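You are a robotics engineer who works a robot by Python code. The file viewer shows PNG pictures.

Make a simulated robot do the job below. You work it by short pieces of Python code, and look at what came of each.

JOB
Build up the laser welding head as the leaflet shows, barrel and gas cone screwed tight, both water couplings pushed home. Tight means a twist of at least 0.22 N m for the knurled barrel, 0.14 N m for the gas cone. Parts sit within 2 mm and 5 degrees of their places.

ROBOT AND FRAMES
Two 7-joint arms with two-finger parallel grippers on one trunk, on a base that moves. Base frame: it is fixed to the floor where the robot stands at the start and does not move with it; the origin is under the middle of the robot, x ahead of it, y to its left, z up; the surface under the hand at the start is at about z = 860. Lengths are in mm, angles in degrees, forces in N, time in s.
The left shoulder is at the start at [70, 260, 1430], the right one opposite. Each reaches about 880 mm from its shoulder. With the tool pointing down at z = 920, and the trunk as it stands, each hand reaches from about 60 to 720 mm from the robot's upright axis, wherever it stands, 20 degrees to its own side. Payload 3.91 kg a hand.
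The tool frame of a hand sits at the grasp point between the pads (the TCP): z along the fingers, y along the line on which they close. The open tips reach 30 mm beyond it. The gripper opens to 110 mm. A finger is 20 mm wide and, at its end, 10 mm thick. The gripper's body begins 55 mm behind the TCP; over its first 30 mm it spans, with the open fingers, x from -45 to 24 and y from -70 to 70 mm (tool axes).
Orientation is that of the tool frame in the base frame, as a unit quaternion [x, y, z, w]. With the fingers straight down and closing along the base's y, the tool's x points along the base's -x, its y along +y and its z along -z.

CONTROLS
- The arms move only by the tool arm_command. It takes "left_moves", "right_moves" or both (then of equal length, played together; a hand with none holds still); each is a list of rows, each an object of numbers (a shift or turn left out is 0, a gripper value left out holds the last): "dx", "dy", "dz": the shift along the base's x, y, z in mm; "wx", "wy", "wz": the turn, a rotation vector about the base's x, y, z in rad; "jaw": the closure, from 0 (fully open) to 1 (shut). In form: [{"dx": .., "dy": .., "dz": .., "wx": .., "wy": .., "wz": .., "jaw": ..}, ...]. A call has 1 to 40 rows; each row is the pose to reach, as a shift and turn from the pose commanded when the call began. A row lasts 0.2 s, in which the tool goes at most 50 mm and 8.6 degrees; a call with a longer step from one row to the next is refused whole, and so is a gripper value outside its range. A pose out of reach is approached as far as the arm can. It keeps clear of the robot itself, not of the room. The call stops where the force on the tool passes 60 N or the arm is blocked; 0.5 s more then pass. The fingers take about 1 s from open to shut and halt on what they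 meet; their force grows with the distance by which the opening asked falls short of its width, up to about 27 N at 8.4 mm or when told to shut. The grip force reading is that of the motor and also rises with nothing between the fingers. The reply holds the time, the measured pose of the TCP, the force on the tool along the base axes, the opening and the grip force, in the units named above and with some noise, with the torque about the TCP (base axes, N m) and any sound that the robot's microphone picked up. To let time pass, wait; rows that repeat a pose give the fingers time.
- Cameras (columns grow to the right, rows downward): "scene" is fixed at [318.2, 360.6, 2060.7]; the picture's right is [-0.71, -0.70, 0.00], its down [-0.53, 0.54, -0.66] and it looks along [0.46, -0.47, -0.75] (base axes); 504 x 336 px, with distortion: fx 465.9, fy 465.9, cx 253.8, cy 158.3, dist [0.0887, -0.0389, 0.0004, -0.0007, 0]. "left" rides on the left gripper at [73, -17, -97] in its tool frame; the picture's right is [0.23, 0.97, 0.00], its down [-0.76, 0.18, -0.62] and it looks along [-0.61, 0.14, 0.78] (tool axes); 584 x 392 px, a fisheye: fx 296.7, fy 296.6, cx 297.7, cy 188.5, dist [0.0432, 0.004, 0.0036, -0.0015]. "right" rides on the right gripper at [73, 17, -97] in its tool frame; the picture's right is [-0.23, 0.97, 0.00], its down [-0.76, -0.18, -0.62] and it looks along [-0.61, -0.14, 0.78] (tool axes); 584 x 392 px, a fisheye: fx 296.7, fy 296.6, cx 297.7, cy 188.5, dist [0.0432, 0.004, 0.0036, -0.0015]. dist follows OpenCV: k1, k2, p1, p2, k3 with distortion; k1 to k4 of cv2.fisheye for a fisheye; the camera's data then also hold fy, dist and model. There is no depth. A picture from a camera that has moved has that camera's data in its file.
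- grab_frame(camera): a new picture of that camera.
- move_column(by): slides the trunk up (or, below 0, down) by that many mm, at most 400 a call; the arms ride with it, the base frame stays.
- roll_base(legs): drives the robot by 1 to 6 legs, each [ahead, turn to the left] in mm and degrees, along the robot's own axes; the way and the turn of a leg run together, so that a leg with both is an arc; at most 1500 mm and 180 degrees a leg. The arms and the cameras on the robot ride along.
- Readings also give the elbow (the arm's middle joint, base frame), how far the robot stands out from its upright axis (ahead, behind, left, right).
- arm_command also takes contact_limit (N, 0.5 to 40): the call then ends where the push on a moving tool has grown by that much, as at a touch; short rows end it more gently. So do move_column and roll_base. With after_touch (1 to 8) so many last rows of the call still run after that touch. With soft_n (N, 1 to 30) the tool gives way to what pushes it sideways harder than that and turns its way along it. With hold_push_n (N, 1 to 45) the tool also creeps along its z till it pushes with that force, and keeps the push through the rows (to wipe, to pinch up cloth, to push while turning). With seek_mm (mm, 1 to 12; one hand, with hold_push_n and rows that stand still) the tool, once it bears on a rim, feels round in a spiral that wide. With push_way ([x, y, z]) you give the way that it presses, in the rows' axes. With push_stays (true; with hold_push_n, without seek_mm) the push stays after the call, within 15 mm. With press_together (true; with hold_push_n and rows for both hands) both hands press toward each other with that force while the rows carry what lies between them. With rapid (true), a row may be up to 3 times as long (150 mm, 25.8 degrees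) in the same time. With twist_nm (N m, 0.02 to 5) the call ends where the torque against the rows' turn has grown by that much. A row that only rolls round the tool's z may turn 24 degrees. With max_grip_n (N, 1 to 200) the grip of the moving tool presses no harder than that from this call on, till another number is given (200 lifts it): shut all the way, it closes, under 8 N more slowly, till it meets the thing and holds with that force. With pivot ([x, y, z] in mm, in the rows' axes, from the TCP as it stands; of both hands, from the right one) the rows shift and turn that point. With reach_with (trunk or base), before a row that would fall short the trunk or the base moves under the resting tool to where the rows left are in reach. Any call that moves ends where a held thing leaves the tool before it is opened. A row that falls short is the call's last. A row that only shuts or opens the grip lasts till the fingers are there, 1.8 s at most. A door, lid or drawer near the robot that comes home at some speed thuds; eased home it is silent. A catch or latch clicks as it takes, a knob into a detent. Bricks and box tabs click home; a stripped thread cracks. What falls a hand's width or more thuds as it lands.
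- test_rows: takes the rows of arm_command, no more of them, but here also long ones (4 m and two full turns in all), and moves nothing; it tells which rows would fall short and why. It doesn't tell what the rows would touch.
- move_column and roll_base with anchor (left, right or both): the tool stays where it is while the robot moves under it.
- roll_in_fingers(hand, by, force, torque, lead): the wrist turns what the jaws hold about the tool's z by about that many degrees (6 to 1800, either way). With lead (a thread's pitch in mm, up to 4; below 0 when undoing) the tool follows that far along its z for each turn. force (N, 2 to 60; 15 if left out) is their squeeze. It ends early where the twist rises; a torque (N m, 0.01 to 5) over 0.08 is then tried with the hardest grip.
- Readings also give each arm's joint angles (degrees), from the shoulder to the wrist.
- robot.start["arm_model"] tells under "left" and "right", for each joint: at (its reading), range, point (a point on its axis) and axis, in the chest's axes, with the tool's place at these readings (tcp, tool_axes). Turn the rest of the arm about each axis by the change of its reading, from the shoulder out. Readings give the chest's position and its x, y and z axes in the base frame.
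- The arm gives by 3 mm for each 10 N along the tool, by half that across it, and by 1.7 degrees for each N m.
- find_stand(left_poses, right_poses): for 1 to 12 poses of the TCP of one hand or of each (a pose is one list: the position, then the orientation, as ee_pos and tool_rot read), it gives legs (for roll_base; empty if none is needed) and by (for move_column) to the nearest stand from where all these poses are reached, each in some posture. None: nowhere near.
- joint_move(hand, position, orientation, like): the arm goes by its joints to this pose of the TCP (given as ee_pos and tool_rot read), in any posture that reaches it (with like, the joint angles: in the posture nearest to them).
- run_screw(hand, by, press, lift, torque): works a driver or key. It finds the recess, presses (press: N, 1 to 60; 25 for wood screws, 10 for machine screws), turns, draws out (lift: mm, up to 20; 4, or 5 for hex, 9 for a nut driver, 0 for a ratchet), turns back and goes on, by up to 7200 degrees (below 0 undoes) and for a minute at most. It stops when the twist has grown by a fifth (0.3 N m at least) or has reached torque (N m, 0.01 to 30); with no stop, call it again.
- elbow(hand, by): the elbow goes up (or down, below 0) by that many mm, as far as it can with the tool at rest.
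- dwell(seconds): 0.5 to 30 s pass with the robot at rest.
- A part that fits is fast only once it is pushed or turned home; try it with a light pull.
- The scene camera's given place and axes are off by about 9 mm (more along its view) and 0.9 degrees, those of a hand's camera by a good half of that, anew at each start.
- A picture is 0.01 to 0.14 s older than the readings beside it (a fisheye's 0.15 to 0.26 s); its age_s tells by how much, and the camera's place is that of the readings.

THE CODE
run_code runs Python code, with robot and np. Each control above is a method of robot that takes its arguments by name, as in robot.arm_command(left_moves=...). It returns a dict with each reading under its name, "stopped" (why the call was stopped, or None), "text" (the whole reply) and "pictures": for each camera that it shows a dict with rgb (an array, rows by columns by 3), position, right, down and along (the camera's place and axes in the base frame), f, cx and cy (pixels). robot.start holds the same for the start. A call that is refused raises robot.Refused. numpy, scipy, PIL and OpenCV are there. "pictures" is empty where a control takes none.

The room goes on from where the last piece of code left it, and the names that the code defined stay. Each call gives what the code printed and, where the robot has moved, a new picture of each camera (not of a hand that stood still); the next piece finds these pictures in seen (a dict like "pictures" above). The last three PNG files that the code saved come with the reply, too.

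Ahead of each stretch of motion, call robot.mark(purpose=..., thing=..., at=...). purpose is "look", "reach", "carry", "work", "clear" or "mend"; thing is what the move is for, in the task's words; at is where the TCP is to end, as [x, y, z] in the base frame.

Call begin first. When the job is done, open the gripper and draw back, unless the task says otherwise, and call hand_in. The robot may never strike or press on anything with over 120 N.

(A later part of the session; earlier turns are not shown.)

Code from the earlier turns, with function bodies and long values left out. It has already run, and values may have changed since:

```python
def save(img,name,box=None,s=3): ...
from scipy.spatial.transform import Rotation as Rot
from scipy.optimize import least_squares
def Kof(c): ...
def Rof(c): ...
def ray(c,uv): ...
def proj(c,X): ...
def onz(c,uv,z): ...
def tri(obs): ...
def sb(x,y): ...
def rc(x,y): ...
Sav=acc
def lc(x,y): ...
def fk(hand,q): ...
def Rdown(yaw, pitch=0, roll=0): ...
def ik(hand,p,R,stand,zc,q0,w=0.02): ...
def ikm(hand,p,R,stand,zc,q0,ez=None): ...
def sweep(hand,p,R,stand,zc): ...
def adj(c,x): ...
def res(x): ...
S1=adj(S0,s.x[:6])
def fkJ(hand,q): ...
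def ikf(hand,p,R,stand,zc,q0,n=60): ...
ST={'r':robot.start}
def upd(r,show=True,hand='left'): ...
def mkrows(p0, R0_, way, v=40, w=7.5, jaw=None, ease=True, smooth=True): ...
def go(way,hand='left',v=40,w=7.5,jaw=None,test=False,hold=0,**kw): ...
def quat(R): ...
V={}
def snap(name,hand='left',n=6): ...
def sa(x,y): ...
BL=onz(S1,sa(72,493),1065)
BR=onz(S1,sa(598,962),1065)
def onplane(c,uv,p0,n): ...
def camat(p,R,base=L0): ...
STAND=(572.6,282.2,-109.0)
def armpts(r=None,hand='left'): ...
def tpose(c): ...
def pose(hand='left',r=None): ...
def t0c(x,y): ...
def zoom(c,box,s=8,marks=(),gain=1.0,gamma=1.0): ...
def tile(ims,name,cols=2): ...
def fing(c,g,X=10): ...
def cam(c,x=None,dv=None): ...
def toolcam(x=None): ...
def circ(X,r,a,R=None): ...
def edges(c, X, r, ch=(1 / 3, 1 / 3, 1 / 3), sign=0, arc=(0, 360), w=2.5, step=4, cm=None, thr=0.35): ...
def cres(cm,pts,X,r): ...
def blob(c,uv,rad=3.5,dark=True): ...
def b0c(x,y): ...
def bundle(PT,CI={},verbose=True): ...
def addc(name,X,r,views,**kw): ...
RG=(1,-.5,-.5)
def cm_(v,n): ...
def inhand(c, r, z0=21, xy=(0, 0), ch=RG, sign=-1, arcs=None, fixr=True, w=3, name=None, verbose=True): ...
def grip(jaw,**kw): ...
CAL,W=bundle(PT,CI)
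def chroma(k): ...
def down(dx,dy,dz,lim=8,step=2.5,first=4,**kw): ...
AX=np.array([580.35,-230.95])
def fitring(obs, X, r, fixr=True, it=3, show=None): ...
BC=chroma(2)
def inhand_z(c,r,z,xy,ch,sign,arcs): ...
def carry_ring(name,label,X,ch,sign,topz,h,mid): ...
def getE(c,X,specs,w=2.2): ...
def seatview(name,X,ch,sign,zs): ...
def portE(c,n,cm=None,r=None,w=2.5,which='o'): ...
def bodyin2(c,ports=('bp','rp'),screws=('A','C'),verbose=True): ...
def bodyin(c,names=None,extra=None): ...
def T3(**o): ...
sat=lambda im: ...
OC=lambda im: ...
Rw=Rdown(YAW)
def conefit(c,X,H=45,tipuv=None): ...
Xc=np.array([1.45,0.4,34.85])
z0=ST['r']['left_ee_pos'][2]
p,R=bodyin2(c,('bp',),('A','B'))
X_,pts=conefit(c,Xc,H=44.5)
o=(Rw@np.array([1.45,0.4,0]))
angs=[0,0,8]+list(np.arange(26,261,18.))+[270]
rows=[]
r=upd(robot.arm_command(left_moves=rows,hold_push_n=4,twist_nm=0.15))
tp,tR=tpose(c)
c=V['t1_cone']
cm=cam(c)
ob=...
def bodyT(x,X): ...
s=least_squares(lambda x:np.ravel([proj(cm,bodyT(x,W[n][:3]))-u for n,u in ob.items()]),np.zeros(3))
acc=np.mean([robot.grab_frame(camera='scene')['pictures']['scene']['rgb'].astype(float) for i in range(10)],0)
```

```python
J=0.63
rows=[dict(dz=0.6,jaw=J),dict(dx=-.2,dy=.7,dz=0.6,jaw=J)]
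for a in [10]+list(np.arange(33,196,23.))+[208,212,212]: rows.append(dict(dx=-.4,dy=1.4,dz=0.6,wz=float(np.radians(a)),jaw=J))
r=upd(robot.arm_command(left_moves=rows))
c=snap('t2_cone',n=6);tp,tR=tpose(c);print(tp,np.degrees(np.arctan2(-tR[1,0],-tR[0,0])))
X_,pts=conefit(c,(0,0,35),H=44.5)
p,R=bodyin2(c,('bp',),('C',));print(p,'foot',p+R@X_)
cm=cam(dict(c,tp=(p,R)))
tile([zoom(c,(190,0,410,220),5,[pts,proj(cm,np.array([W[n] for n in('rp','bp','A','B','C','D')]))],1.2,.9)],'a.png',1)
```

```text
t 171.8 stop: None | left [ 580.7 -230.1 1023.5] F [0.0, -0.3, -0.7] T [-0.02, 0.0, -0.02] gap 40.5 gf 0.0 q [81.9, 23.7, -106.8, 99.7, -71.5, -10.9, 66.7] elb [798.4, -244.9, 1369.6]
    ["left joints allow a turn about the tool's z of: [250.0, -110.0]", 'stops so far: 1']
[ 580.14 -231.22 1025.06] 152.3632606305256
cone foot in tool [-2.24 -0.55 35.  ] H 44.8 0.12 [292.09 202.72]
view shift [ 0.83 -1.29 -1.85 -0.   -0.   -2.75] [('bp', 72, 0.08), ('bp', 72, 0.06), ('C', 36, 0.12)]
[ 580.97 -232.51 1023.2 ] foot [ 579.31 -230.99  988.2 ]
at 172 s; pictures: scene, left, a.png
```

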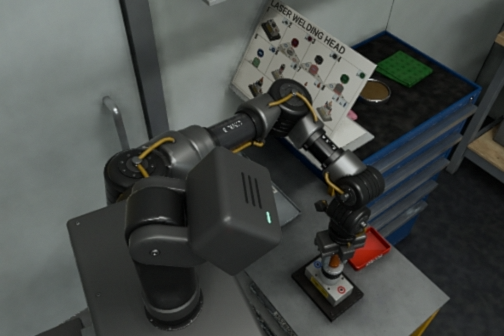

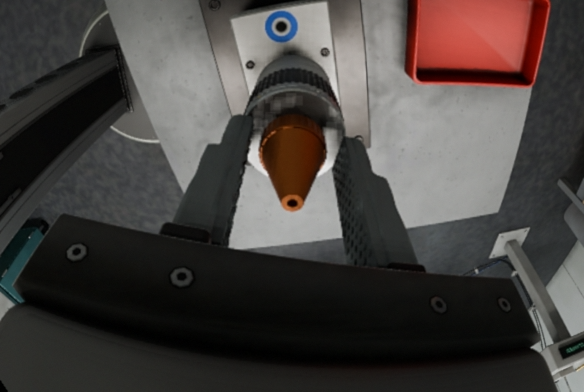

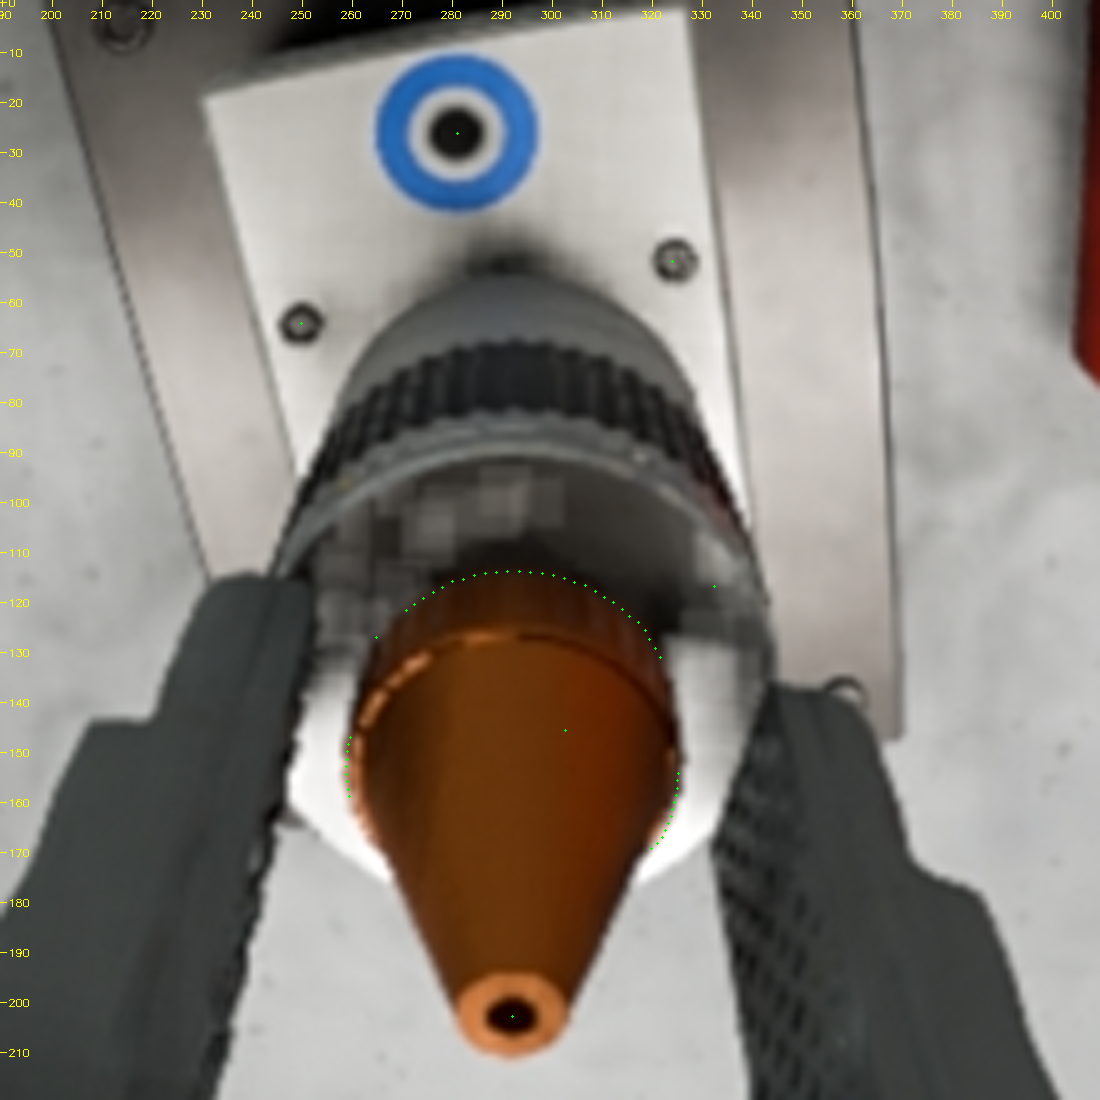

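```python
r=upd(robot.dwell(seconds=0.5))
c=snap('t3_cone',n=6);tp,tR=tpose(c);print(tp)
X_,pts=conefit(c,(-1.5,-.3,35),H=44.5)
p,R=bodyin2(c,('bp',),('A','C'));print(p,'foot',p+R@X_,'axis in tool',R.T@(np.r_[AX,990]-p))
```

```text
t 172.3 stop: None | left [ 580.7 -230.  1023.5] F [0.2, -0.3, -0.1] T [0.03, 0.03, -0.03] gap 40.5 gf 0.0 q [81.9, 23.7, -106.8, 99.7, -71.4, -10.8, 66.5] elb [798.4, -244.9, 1369.6]
    ['stops so far: 1']
[ 581.11 -230.77 1023.84]
cone foot in tool [-1.77  0.37 35.24] H 44.7 0.08 [294.54 201.6 ]
view shift [-0.2  -0.5  -0.64 -0.    0.   -0.04] [('bp', 72, 0.08), ('bp', 72, 0.07), ('A', 36, 0.22), ('C', 36, 0.16)]
[ 580.91 -231.28 1023.2 ] foot [ 579.22 -230.86  987.96] axis in tool [-0.73 -0.08 33.2 ]
at 172 s; pictures: scene
```

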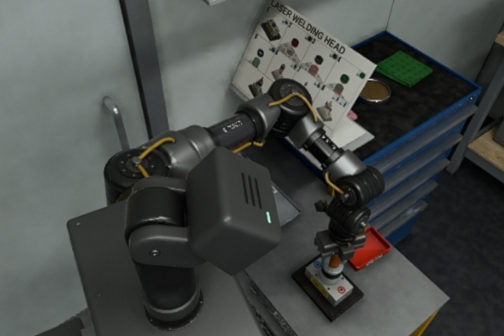

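```python
robot.mark(purpose='work',thing='gas cone',at=[580.5,-231,1021])
r=upd(robot.roll_in_fingers(hand='left',by=1440,force=18,torque=0.21,lead=1.2))
c=snap('t4_cone',n=6);tp,tR=tpose(c);print(tp,np.degrees(np.arctan2(-tR[1,0],-tR[0,0])))
cm=cam(c)
tile([zoom(c,(190,0,410,220),5,[proj(cm,np.array([W[n] for n in('rp','bp','A','B','C','D')]))],1.2,.9)],'a.png',1)
```

```text
t 226.0 stop: the twist at the wrist rose to the torque asked for | left [ 580.3 -231.7 1020.6] F [-0.4, -0.1, 0.1] T [0.03, -0.02, -0.03] gap 44.5 gf 0.0 q [73.5, 24.8, -93.0, 97.7, -82.3, -16.6, -24.8] elb [808.9, -232.3, 1322.6]
    ['stops so far: 1', 'fingers rolled: 795.0', 'strokes: 7', 'stopped: the twist at the wrist rose to the torque asked for']
[ 581.99 -230.7  1020.48] 63.98664152854962
at 226 s; pictures: scene, left, a.png
```

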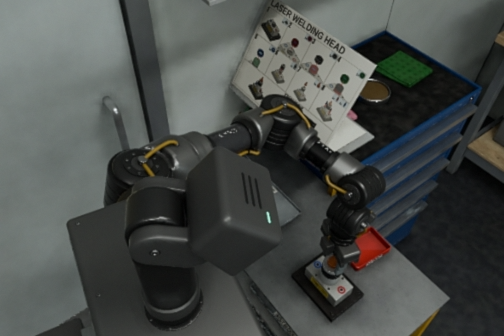

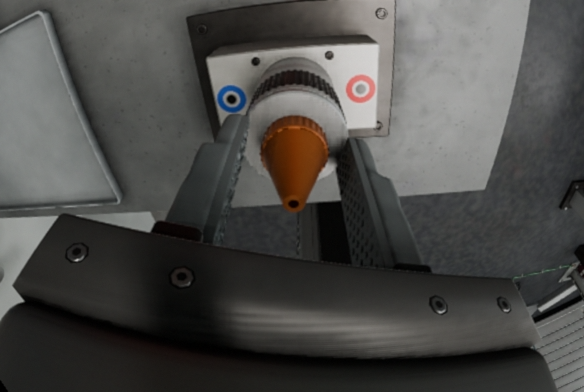

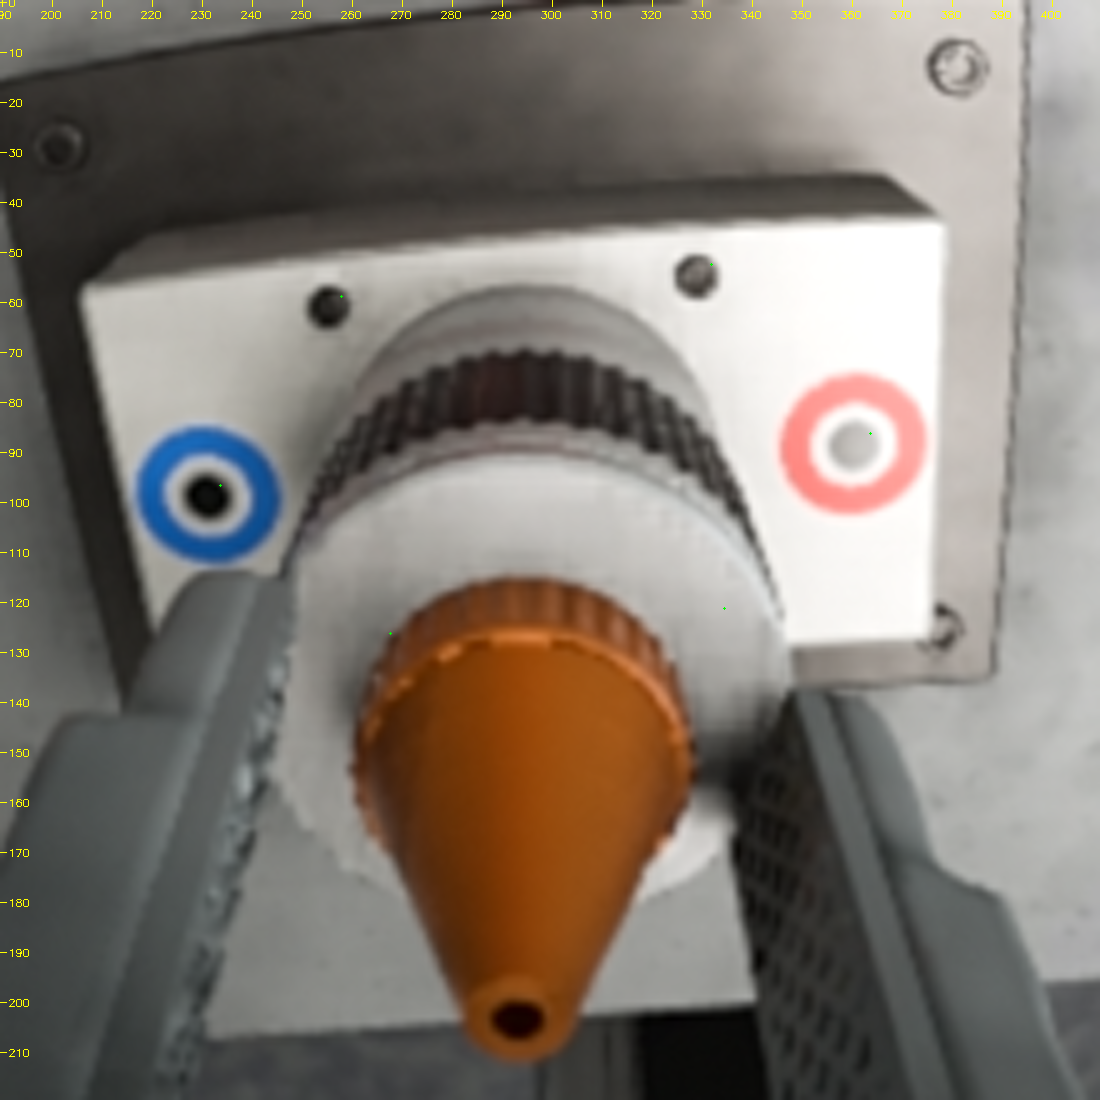

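```python
c=V['t4_cone'];X_,pts=conefit(c,(-1.5,-.3,35),H=44.5)
p,R=bodyin2(c,('bp','rp'),('C','D'));print(p,'foot',p+R@X_)
tile([zoom(V['h_bar'],(375,0,515,100),7,[],1.5,.8),zoom(V['g_bar'],(400,0,584,120),5,[],2,.8),zoom(V['h_blue'],(295,120,435,225),7,[],1.8,.8)],'a.png',2)
q=ST['r']['left_joint angles']
for n,p_,yw in (('red pick',(1020,-346,915),10),('red pick',(1020,-346,915),25),('red put',(528,-224,954),-8),('red hi',(528,-224,1000),-8),('blue pick',(1065,-352,915),10),('blue pick',(1065,-352,915),25),('blue put',(632,-238,954),172)):
    q0=np.array(q);q0[6]=-100 if yw<100 else 80
    qq,e,pts,mg=ikf('left',p_,Rdown(yw,20),STAND,1428,q0);print(n,yw,qq.round(0),round(e,1),pts[3].round(0),pts[4].round(0))
```

```text
cone foot in tool [-2.54  0.18 34.66] H 44.4 0.15 [293.11 203.6 ]
view shift [-2.29 -1.3   0.43  0.    0.03  0.19] [('bp', 72, 0.13), ('bp', 72, -0.02), ('rp', 72, 0.08), ('rp', 72, 0.03), ('C', 36, 0.31), ('D', 36, 0.22)]
[ 579.7  -232.   1020.91] foot [ 580.79 -229.87  986.25]
red pick 10 [  68.   49. -114.   53.  -61.   -5. -140.] 0.0 [ 970. -187. 1315.] [ 935. -365. 1168.]
red pick 25 [  68.   45. -118.   43.  -63.    5. -130.] 0.0 [ 945. -196. 1306.] [ 931. -382. 1165.]
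red put -8 [  81.   -5. -129.   71.  -71.    3.  -90.] 0.0 [ 622. -197. 1349.] [ 438. -207. 1205.]
red hi -8 [  88.   -4. -130.   79.  -71.    7.  -85.] 0.0 [ 624. -205. 1395.] [ 440. -202. 1251.]
blue pick 10 [  66.   50. -115.   44.  -58.    0. -148.] 0.0 [ 974. -182. 1308.] [ 975. -368. 1166.]
blue pick 25 [  65.   43. -121.   31.  -60.   13. -137.] 0.0 [ 938. -193. 1291.] [ 967. -385. 1160.]
blue put 172 [  67.   43. -102.   98.  -46.  -10.   59.] 0.0 [ 928. -203. 1306.] [ 727. -264. 1202.]
at 226 s; pictures: a.png
```

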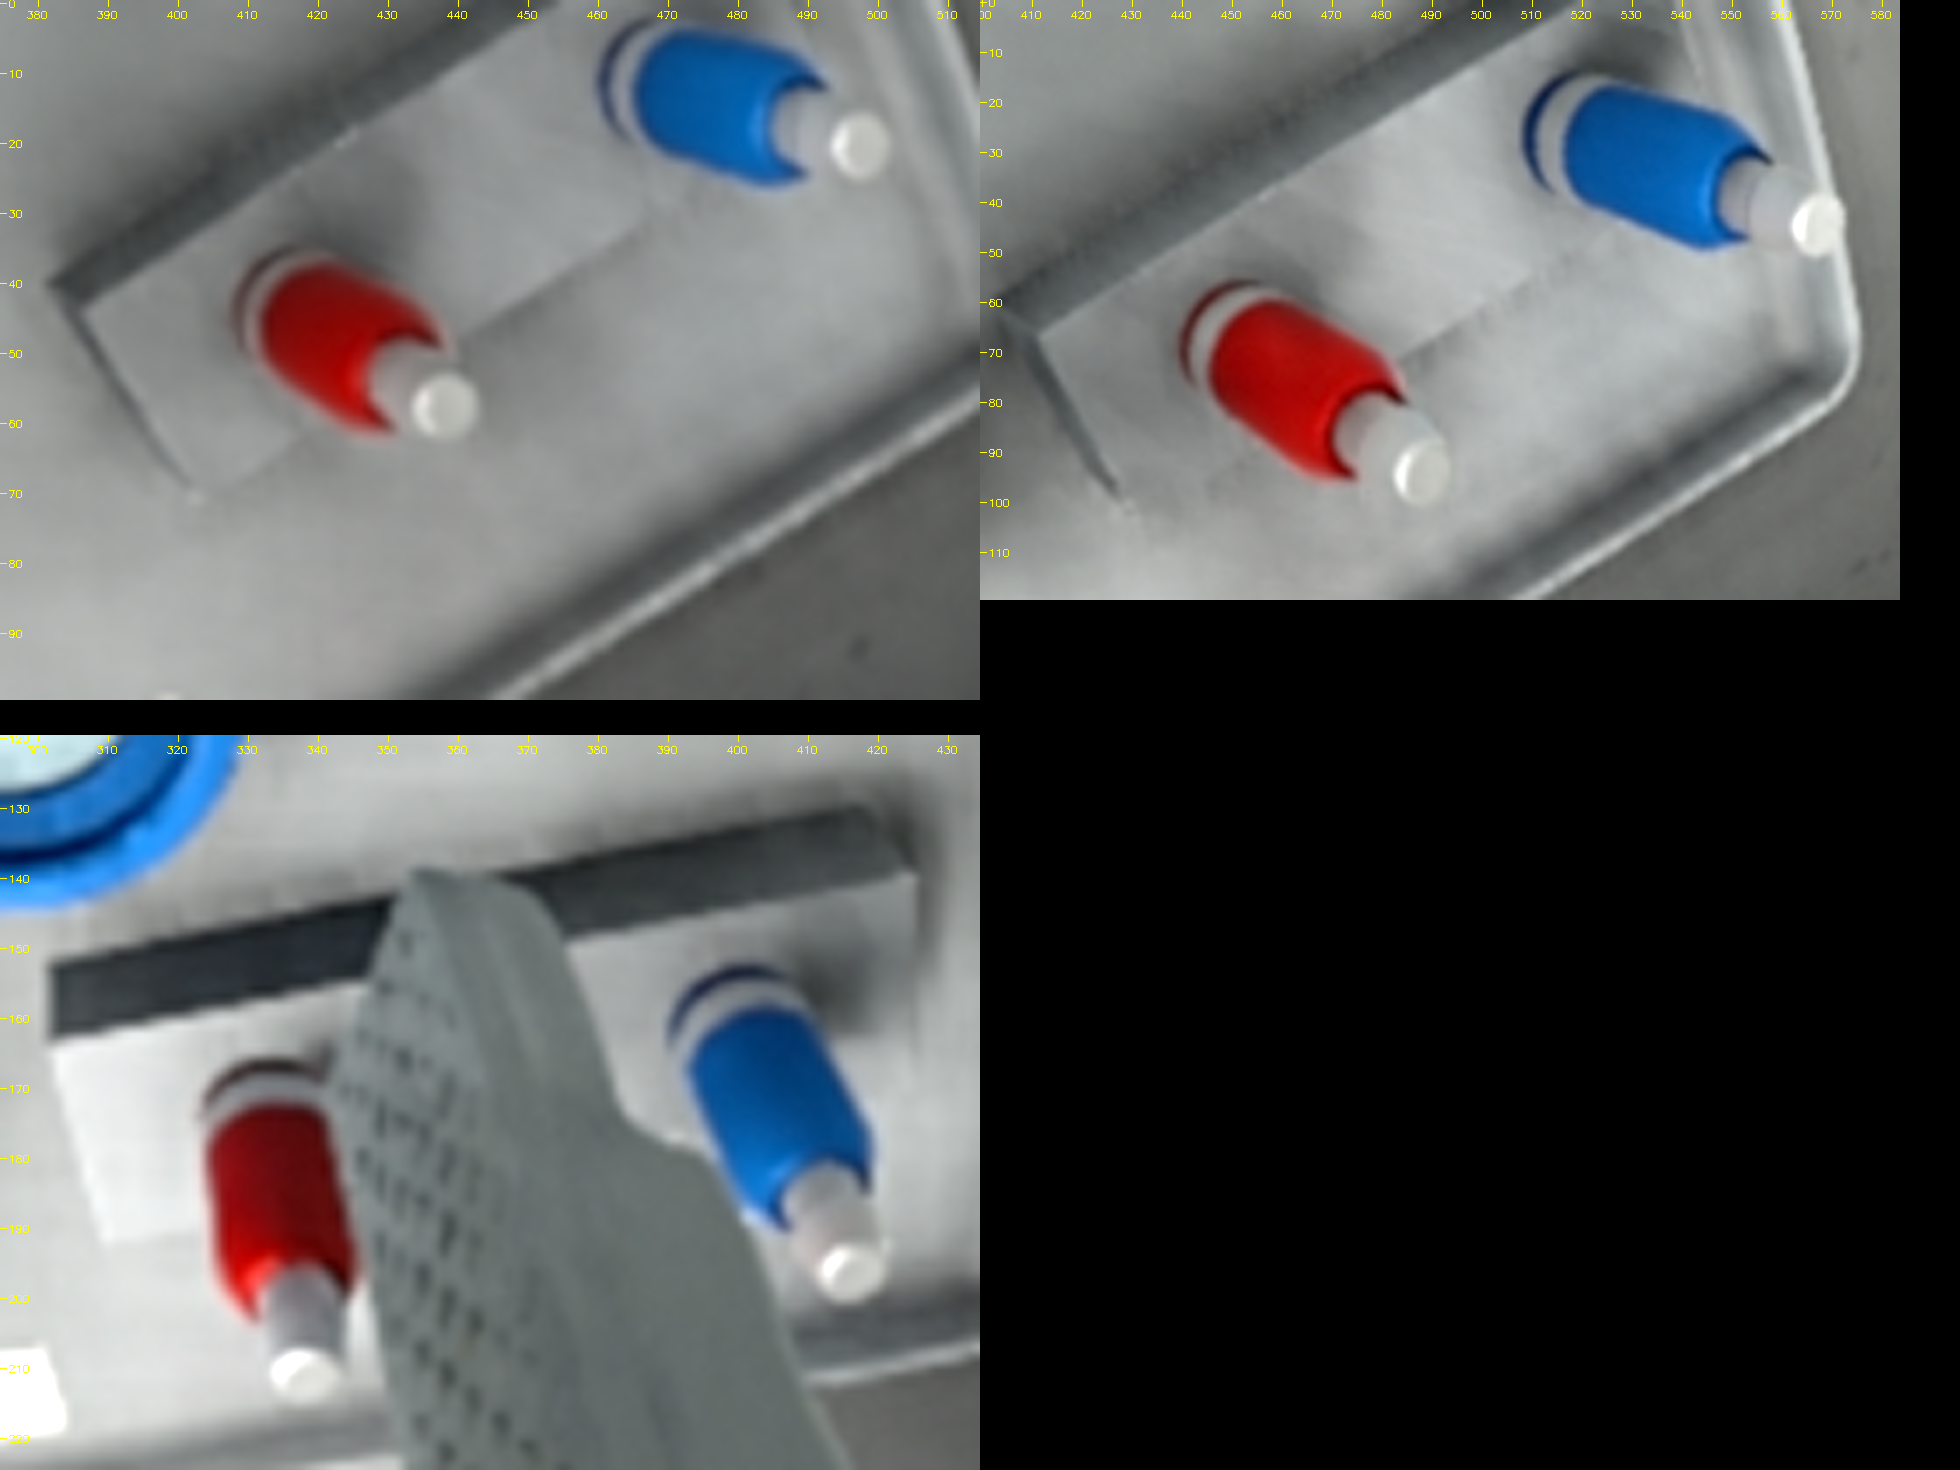

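```python
print('red tip',T3(h_green=(526.5,222),t0=(427.2,128.6),h_bar=(438.1,57.4),g_bar=(488,93.8),h_blue=(338.2,211.1)))
print('blue tip',T3(h_green=(578.3,189.3),t0=(461.2,129.8),h_black=(432.7,236.8),h_bar=(497.6,20.3),g_bar=(567.3,44.5),h_blue=(416.3,196.7)))
edge=np.array([BL+(BR-BL)*t for t in np.linspace(0,1,40)])
tile([zoom(V['t0'],(440,190,584,392),4,[proj(cam(V['t0']),edge)],1.5,.8),zoom(V['leaf'],(440,0,584,120),6,[proj(cam(V['leaf']),edge)],1.2,.9),zoom(V['h_bar'],(440,190,584,392),4,[proj(cam(V['h_bar']),edge)],1.8,.7),zoom({'img':Sav},(215,60,385,200),5,[proj(S1,edge)],1.4,.9)],'a.png',2)
```

```text
red tip (array([1026.93, -344.3 ,  915.68]), array([0.04, 1.03, 1.21, 0.79, 0.71]))
blue tip (array([1071.11, -351.91,  913.97]), array([0.74, 1.33, 1.49, 1.11, 1.31, 1.63]))
at 226 s; pictures: a.png
```

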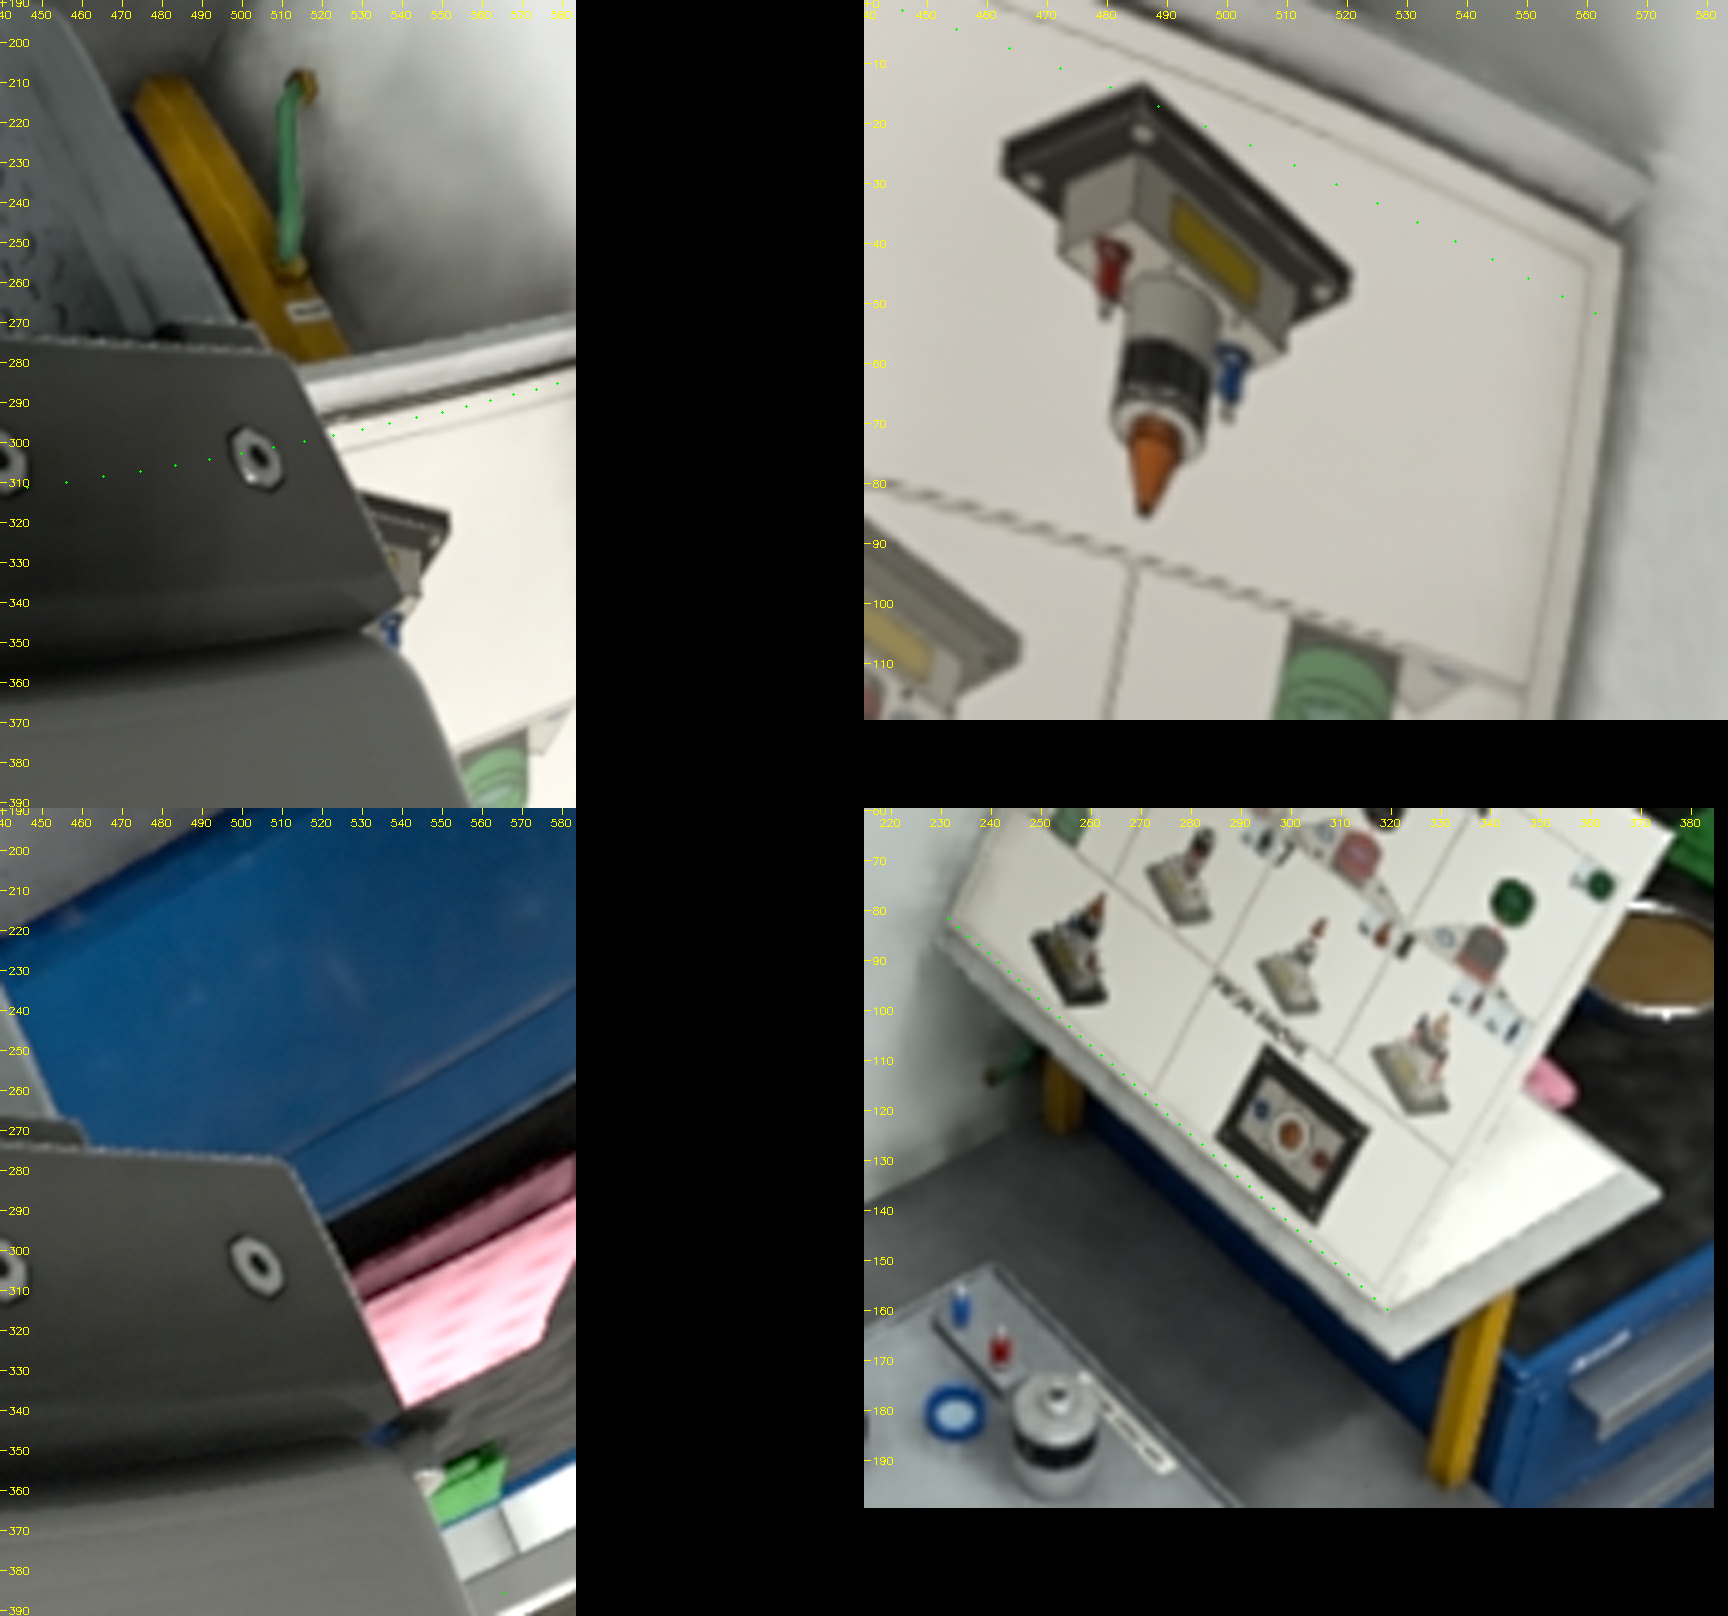

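```python
print('red coupling on leaflet',tri([(cam(V['leaf']),(489,77)),(S1,(262,80))]))
print('plate corner',T3(leaf=(520.5,46),t0=(551.5,319)),'blue cpl',T3(leaf=(500.7,63),t0=(537.5,347)))
print('shelf corner',tri([(cam(V['leaf']),(571,30)),(S1,(229,86.5))]))
obs=[(cam(V['leaf']),[(505,0),(540,15),(568,28)]),(cam(V['t0']),[(518,281),(550,274.5),(582,267.5)]),(S1,[(231,88),(275,128),(320,169.5)])]
def f(x):
    r=[];a=np.array([1000,x[0],x[1]]);d=np.array([1,x[2],0]);d/=np.linalg.norm(d)
    for k,us in obs:
        for u in us:
            n=np.cross(ray(k,u),d);n/=np.linalg.norm(n);r.append(n@(a-k['position'])/(4 if k is S1 else 1))
    return r
s=least_squares(f,[-450,1050,-.14]);print('shelf edge at x=1000: y,z,slope',s.x,np.round(s.fun,1))
for yw in (-8,0):
    for p_ in ((1020,-345,915),(1064,-351,915),(1064,-351,965)):
        q0=np.array(q);q0[6]=-140
        qq,e,pts,mg=ikf('left',p_,Rdown(yw,20),STAND,1428,q0);print(yw,qq.round(0),round(e,1),pts[4].round(0),pts[5].round(0))
```

```text
red coupling on leaflet (array([1134.43, -550.88, 1091.48]), [0.4884080116920959, 0.4884080116914408])
plate corner (array([1133.62, -476.94, 1099.35]), array([0.56, 0.56])) blue cpl (array([1109.96, -489.29, 1120.35]), array([0.34, 0.34]))
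shelf corner (array([1154.81, -420.56, 1122.21]), [3.818697613171746, 3.8186976131717696])
shelf edge at x=1000: y,z,slope [-440.16 1056.93   -0.11] [-0.6  0.   1.3  0.5  0.2 -0.5 -3.  -1.1  0.9]
-8 [  68.   54. -114.   63.  -56.  -12. -154.] 0.0 [ 943. -341. 1170.] [ 956. -336. 1094.]
-8 [  68.   55. -116.   56.  -52.   -7. -160.] 0.0 [ 982. -343. 1169.] [1000. -342. 1094.]
-8 [  75.   60. -116.   65.  -58.  -10. -159.] 0.0 [ 985. -345. 1220.] [1000. -342. 1144.]
0 [  68.   52. -113.   59.  -58.  -10. -148.] 0.0 [ 939. -352. 1169.] [ 955. -345. 1094.]
0 [  67.   53. -115.   52.  -55.   -5. -154.] 0.0 [ 978. -354. 1168.] [ 999. -351. 1094.]
0 [  75.   58. -116.   61.  -61.   -8. -152.] 0.0 [ 981. -356. 1219.] [ 999. -351. 1144.]
at 226 s; pictures: none, as the robot has not moved
```

```python
Rr=Rdown(-6,20)
def gp(ax,z,R): return np.r_[ax,z]-R@np.array([0,0,20.])
CR=np.array([1027,-344.5]);CBL=np.array([1071.3,-351.5])
p0,R0_=pose()
tgt=gp(CR,896+40,Rr)
way=[(p0+[0,0,25],Rdown(62)),(p0+[3,0,52],Rdown(54)),((650,-235,1078),Rdown(35,6)),((900,-275,1010),Rdown(0,18)),((995,-325,968),Rr),(tgt,Rr)]
rows=mkrows(p0,R0_,way,40,7.8);rows.append(dict(rows[-1]))
for i,rw in enumerate(rows):
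    if i>=4: rw['jaw']=0.68
tt=robot.test_rows(left_moves=rows)['text'];print(tt,len(rows))
if tt.startswith('every'):
    robot.mark(purpose='reach',thing='red water coupling',at=[float(v) for v in gp(CR,896,Rr)])
    upd(robot.arm_command(left_moves=rows))
    c=snap('h_rc',n=6);print(tpose(c)[0],tgt)
    tile([zoom(c,(220,50,380,230),6,[proj(cam(c),np.array([[*CR,914.5],[*CBL,914.5]])),proj(cam(c),circ([*CR,877],6.5,np.arange(90,270,10.)))],1.5,.8)],'a.png',1)
```

```text
every row is in reach 17
t 230.1 stop: None | left [1018.7 -343.8  954.6] F [0.3, 0.0, 0.2] T [-0.02, 0.03, 0.0] gap 35.5 gf 0.1 q [80.6, 55.6, -127.0, 71.8, -56.5, -9.1, -145.7] elb [1005.6, -180.6, 1365.4]
    ["left joints allow a turn about the tool's z of: [30.0, -340.0]", 'stops so far: 1']
[1019.06 -344.89  955.65] [1020.2  -343.78  954.79]
at 230 s; pictures: scene, left, a.png
```

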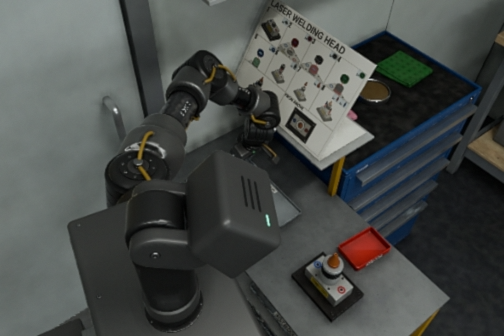

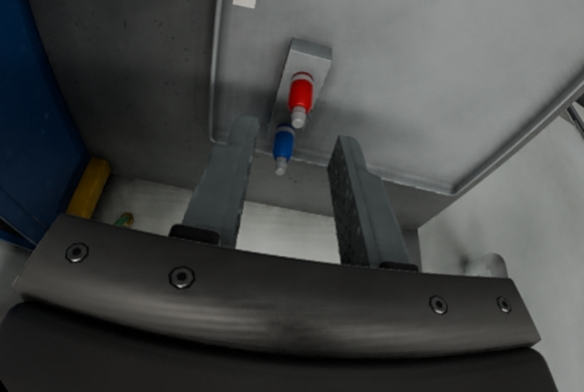

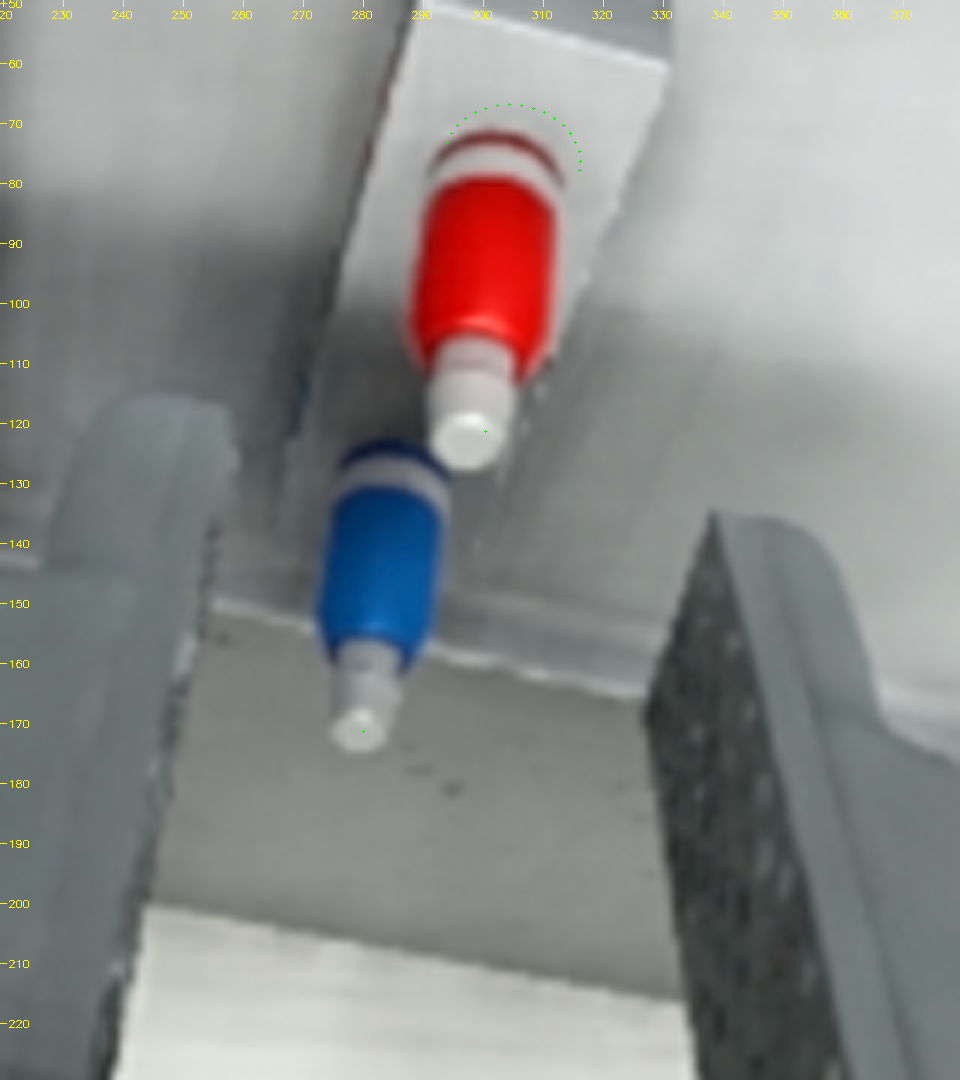

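```python
PC={'rt':dict(h_green=(526.5,222),t0=(427.2,128.6),h_bar=(438.1,57.4),g_bar=(488,93.8),h_blue=(338.2,211.1),h_rc=(297.7,122.9)),
'bt':dict(h_green=(578.3,189.3),t0=(461.2,129.8),h_black=(432.7,236.8),h_bar=(497.6,20.3),g_bar=(567.3,44.5),h_blue=(416.3,196.7),h_rc=(279.4,171.2)),
'FL':dict(h_green=(479.3,190),t0=(404.3,105.3),h_black=(342.3,230),h_bar=(386,43.7),g_bar=(411.5,66.7),h_blue=(302,163.7),h_rc=(330.7,60.5)),
'FR':dict(h_green=(565,136.3),t0=(462.5,108),h_black=(431,180),h_blue=(425.5,139.7)),
'BL':dict(h_green=(486,209),t0=(401.7,122.7),h_bar=(402.7,70.7),h_blue=(309.3,192.2),h_rc=(288.5,49.3))}
vn=sorted({v for n in PC for v in PC[n]});pn=list(PC)
def fb(x):
    cs={v:cam(V[v],dv=x[6*i:6*i+6]) for i,v in enumerate(vn)};X=x[6*len(vn):].reshape(-1,3);r=[]
    for n,Xi in zip(pn,X):
        for v,u in PC[n].items(): r+=list((proj(cs[v],Xi)-u)/(.3 if n[1]=='t' else .5))
    return np.r_[r,x[:6*len(vn)]/np.tile([1,1,1,.1,.1,.1],len(vn)),(X[0,2]-X[1,2])/.3,(X[2,2]-X[3,2])/.2,(X[2,2]-X[4,2])/.2]
s=least_squares(fb,np.r_[np.zeros(6*len(vn)),np.ravel([T3(**PC[n])[0] for n in pn])],loss='soft_l1')
WC=dict(zip(pn,s.x[6*len(vn):].reshape(-1,3)));DV={v:s.x[6*i:6*i+6] for i,v in enumerate(vn)}
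print(WC,s.cost);print({v:d[:3] for v,d in DV.items()})
# lower edge of the coloured sleeve, seen from several sides
for n,ch in (('rt',RG),('bt',BC)):
    X=np.r_[WC[n][:2],883.5];R_=6.2
    for it in range(3):
        E=[]
        for v in PC[n]:
            k=cam(V[v],dv=DV[v]);a=np.degrees(np.arctan2(*(k['position']-X)[[1,0]]))
            if v=='t0' or (v=='h_blue' and n=='rt') or v=='h_black': continue
            E.append((k,edges(V[v],X,R_,ch,-1,(a-80,a+80),2.5,8,cm=k)))
        s=least_squares(lambda x:np.concatenate([cres(k,e,x[:3],x[3]) for k,e in E]),np.r_[X,R_],loss='soft_l1',f_scale=.3);X=s.x[:3];R_=s.x[3]
    print(n,'sleeve foot',s.x,s.fun.std());WC[n+'s']=s.x
k=cam(V['h_rc'],dv=DV['h_rc'])
tile([zoom(V['h_rc'],(260,55,335,185),8,[proj(k,circ([*WC[n+'s'][:2],z],WC[n+'s'][3],np.arange(90,270,10.))) for n in('rt','bt') for z in (WC['FL'][2],WC[n+'s'][2],902)],1.5,.8)],'a.png',1)
```

```text
{'rt': array([1027.64, -345.  ,  914.47]), 'bt': array([1071.05, -351.5 ,  914.47]), 'FL': array([1012.29, -331.33,  878.15]), 'FR': array([1090.36, -342.24,  878.19]), 'BL': array([1008.83, -354.5 ,  878.2 ])} 14.903265615999446
{'g_bar': array([ 0.13,  0.05, -1.27]), 'h_bar': array([-0.5 , -0.72, -0.51]), 'h_black': array([-1.25, -0.25,  1.09]), 'h_blue': array([1.55, 0.09, 0.01]), 'h_green': array([ 0.4 ,  0.08, -0.61]), 'h_rc': array([-1.03,  0.63,  0.44]), 't0': array([0.76, 0.07, 0.75])}
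rt sleeve foot [1027.78 -345.18  886.08    6.11] 0.26744370992094957
bt sleeve foot [1071.22 -351.47  885.87    6.18] 0.28874266986558617
at 230 s; pictures: a.png
```

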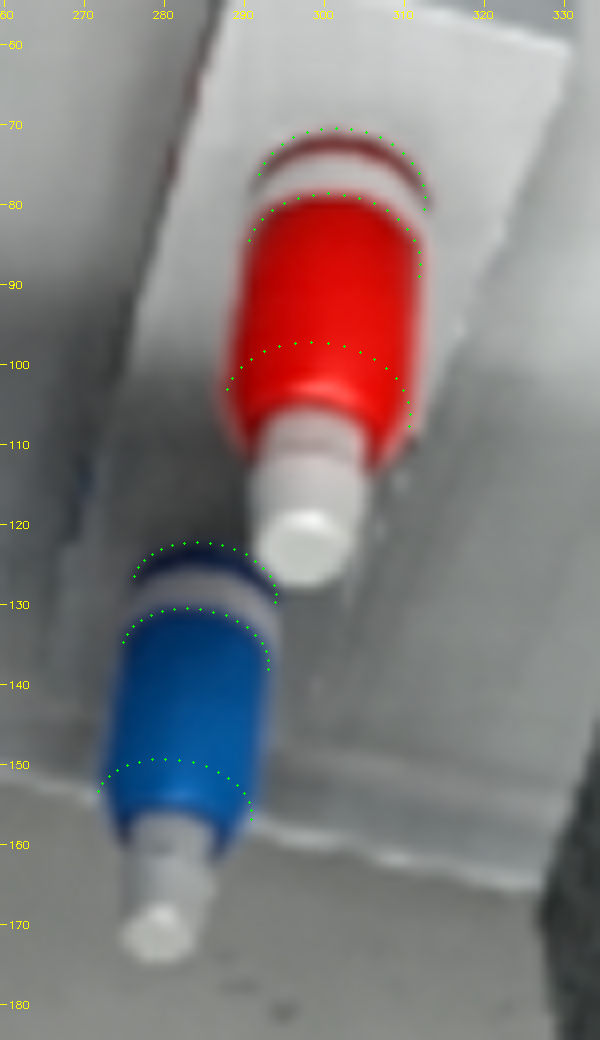

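```python
CR=np.array([1027.7,-345.1]);CBL=np.array([1071.15,-351.5])
def rel(d,n=3,hold=1,**kw):
    d=np.array(d,float);us={2:[.6,1],3:[.35,.8,1],4:[.25,.6,.88,1]}[n]+[1]*hold
    return upd(robot.arm_command(left_moves=[dict(dx=float(d[0]*min(1,u*1.5)),dy=float(d[1]*min(1,u*1.5)),dz=float(d[2]*u)) for u in us],**kw))
rel((2.5,-0.3,-39.5),n=4)
c=snap('g_rc',n=6);print(tpose(c)[0])
k=cam(c)
tile([zoom(c,(245,70,350,230),7,[proj(k,np.array([[*CR,914.5],[*CBL,914.5],WC['FL'],WC['BL']])),proj(k,circ([*CR,886],6.15,np.arange(90,270,10.)))],1.6,.8)],'a.png',1)
```

```text
t 231.3 stop: None | left [1021.4 -343.6  915.8] F [0.3, 0.0, -0.4] T [0.03, 0.02, -0.04] gap 35.5 gf 0.1 q [74.5, 52.3, -126.9, 65.3, -51.5, -7.3, -146.5] elb [988.4, -184.3, 1339.7]
    ["left joints allow a turn about the tool's z of: [30.0, -360.0]", 'stops so far: 1']
[1022.05 -345.76  915.74]
at 231 s; pictures: scene, left, a.png
```

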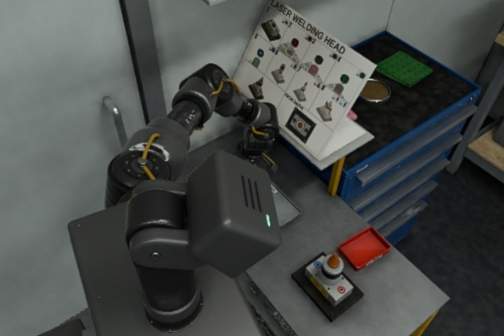

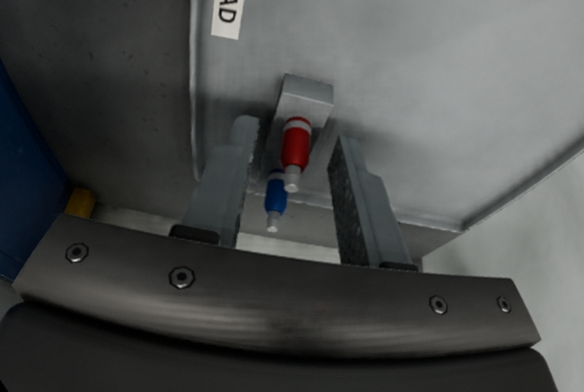

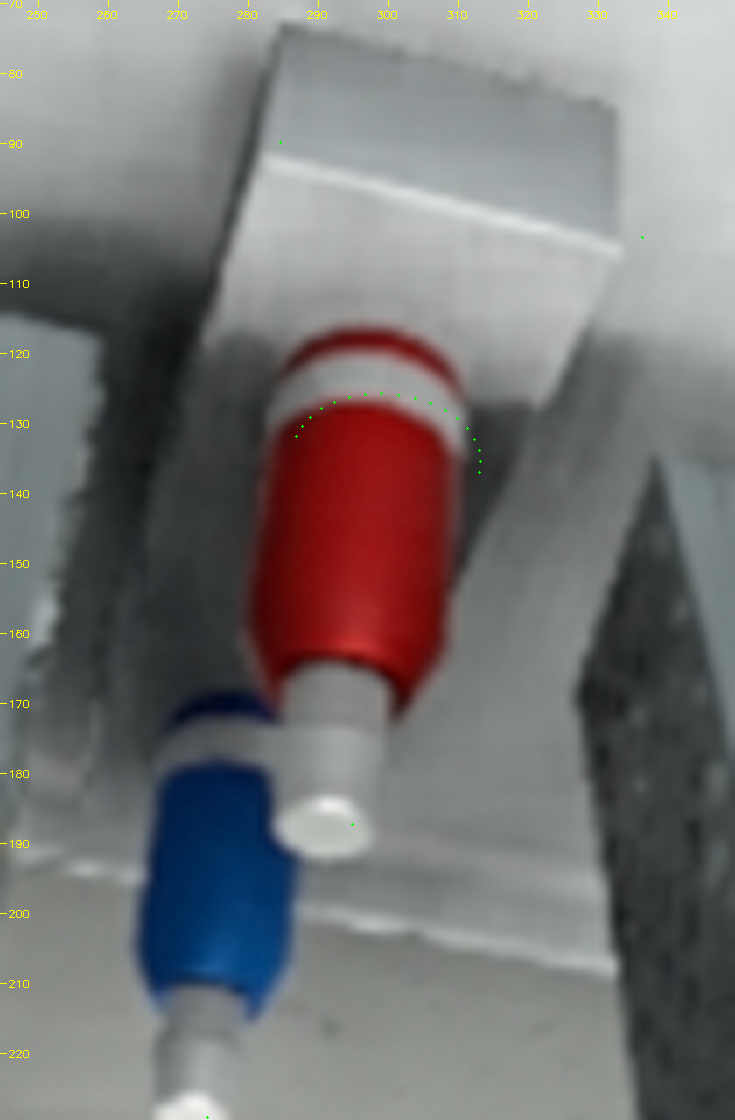

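```python
def viewfit(c,obs):
    s=least_squares(lambda d:np.r_[np.ravel([(proj(cam(c,dv=d),X)-u)/sg for X,u,sg in obs]),d/np.array([1.2,1.2,1.2,.1,.1,.1])],np.zeros(6),loss='soft_l1');d=s.x
    print('view shift',d,'res',s.fun[:-6].round(1));p,R=c['tp'];return p+d[:3],Rot.from_rotvec(np.radians(d[3:])).as_matrix()@R
c=V['g_rc']
p,R=viewfit(c,[(WC['rt'],(290.8,187.6),.3),(WC['bt'],(272,228.7),.5),(WC['FL'],(333.6,105.3),.5),(WC['BL'],(282,91.8),.5),(np.r_[WC['rts'][:2],886]+6.15*np.array([-.98,.19,0]),(296.5,127),.7)])
print(p,'tip in tool',R.T@(WC['rt']-p),'sleeve foot',R.T@(WC['rts'][:3]-p),'mid',R.T@(np.r_[CR,897]-p))
TIP0=R.T@(WC['rt']-p);UP=R.T@np.array([0,0,1.])
mid=R.T@(np.r_[CR,897]-p)
if abs(mid[1])<1.6 and abs(mid[0])<3:
    r=grip(1.0)
    c=snap('c_rc',n=6)
    robot.mark(purpose='carry',thing='red water coupling',at=[529,-224,952])
    r=upd(robot.arm_command(left_moves=[dict(dz=z) for z in (3,8,14,21,28)],contact_limit=12))
    c=snap('l_rc',n=6)
    tile([zoom(V[v],(255,85,340,205),7,[],1.6,.8) for v in('c_rc','l_rc')],'a.png',2)
```

```text
view shift [-1.8   1.36  0.73 -0.04 -0.01  0.01] res [ 2.2  0.1 -0.7  0.3 -2.3 -1.  -1.3 -0.3  5.7  1.1]
[1020.25 -344.4   916.47] tip in tool [-6.28  0.18  4.41] sleeve foot [ 3.28  0.12 31.14] mid [-0.37  0.15 20.85]
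t 232.1 stop: None | left [1021.6 -343.9  915.6] F [0.1, 0.0, -0.3] T [0.02, 0.0, -0.05] gap 11.5 gf 26.6 q [74.4, 52.3, -126.9, 65.1, -51.4, -7.2, -146.6] elb [988.2, -185.4, 1338.8]
    ["left joints allow a turn about the tool's z of: [30.0, -360.0]", 'stops so far: 1']
t 233.8 stop: None | left [1020.9 -344.1  943.9] F [0.4, -1.1, -0.4] T [0.02, 0.01, 0.0] gap 11.5 gf 26.7 q [78.8, 55.0, -126.6, 70.2, -55.1, -8.9, -146.1] elb [1004.1, -179.6, 1359.4]
    ["left joints allow a turn about the tool's z of: [30.0, -340.0]", 'stops so far: 1']
at 234 s; pictures: scene, left, a.png
```

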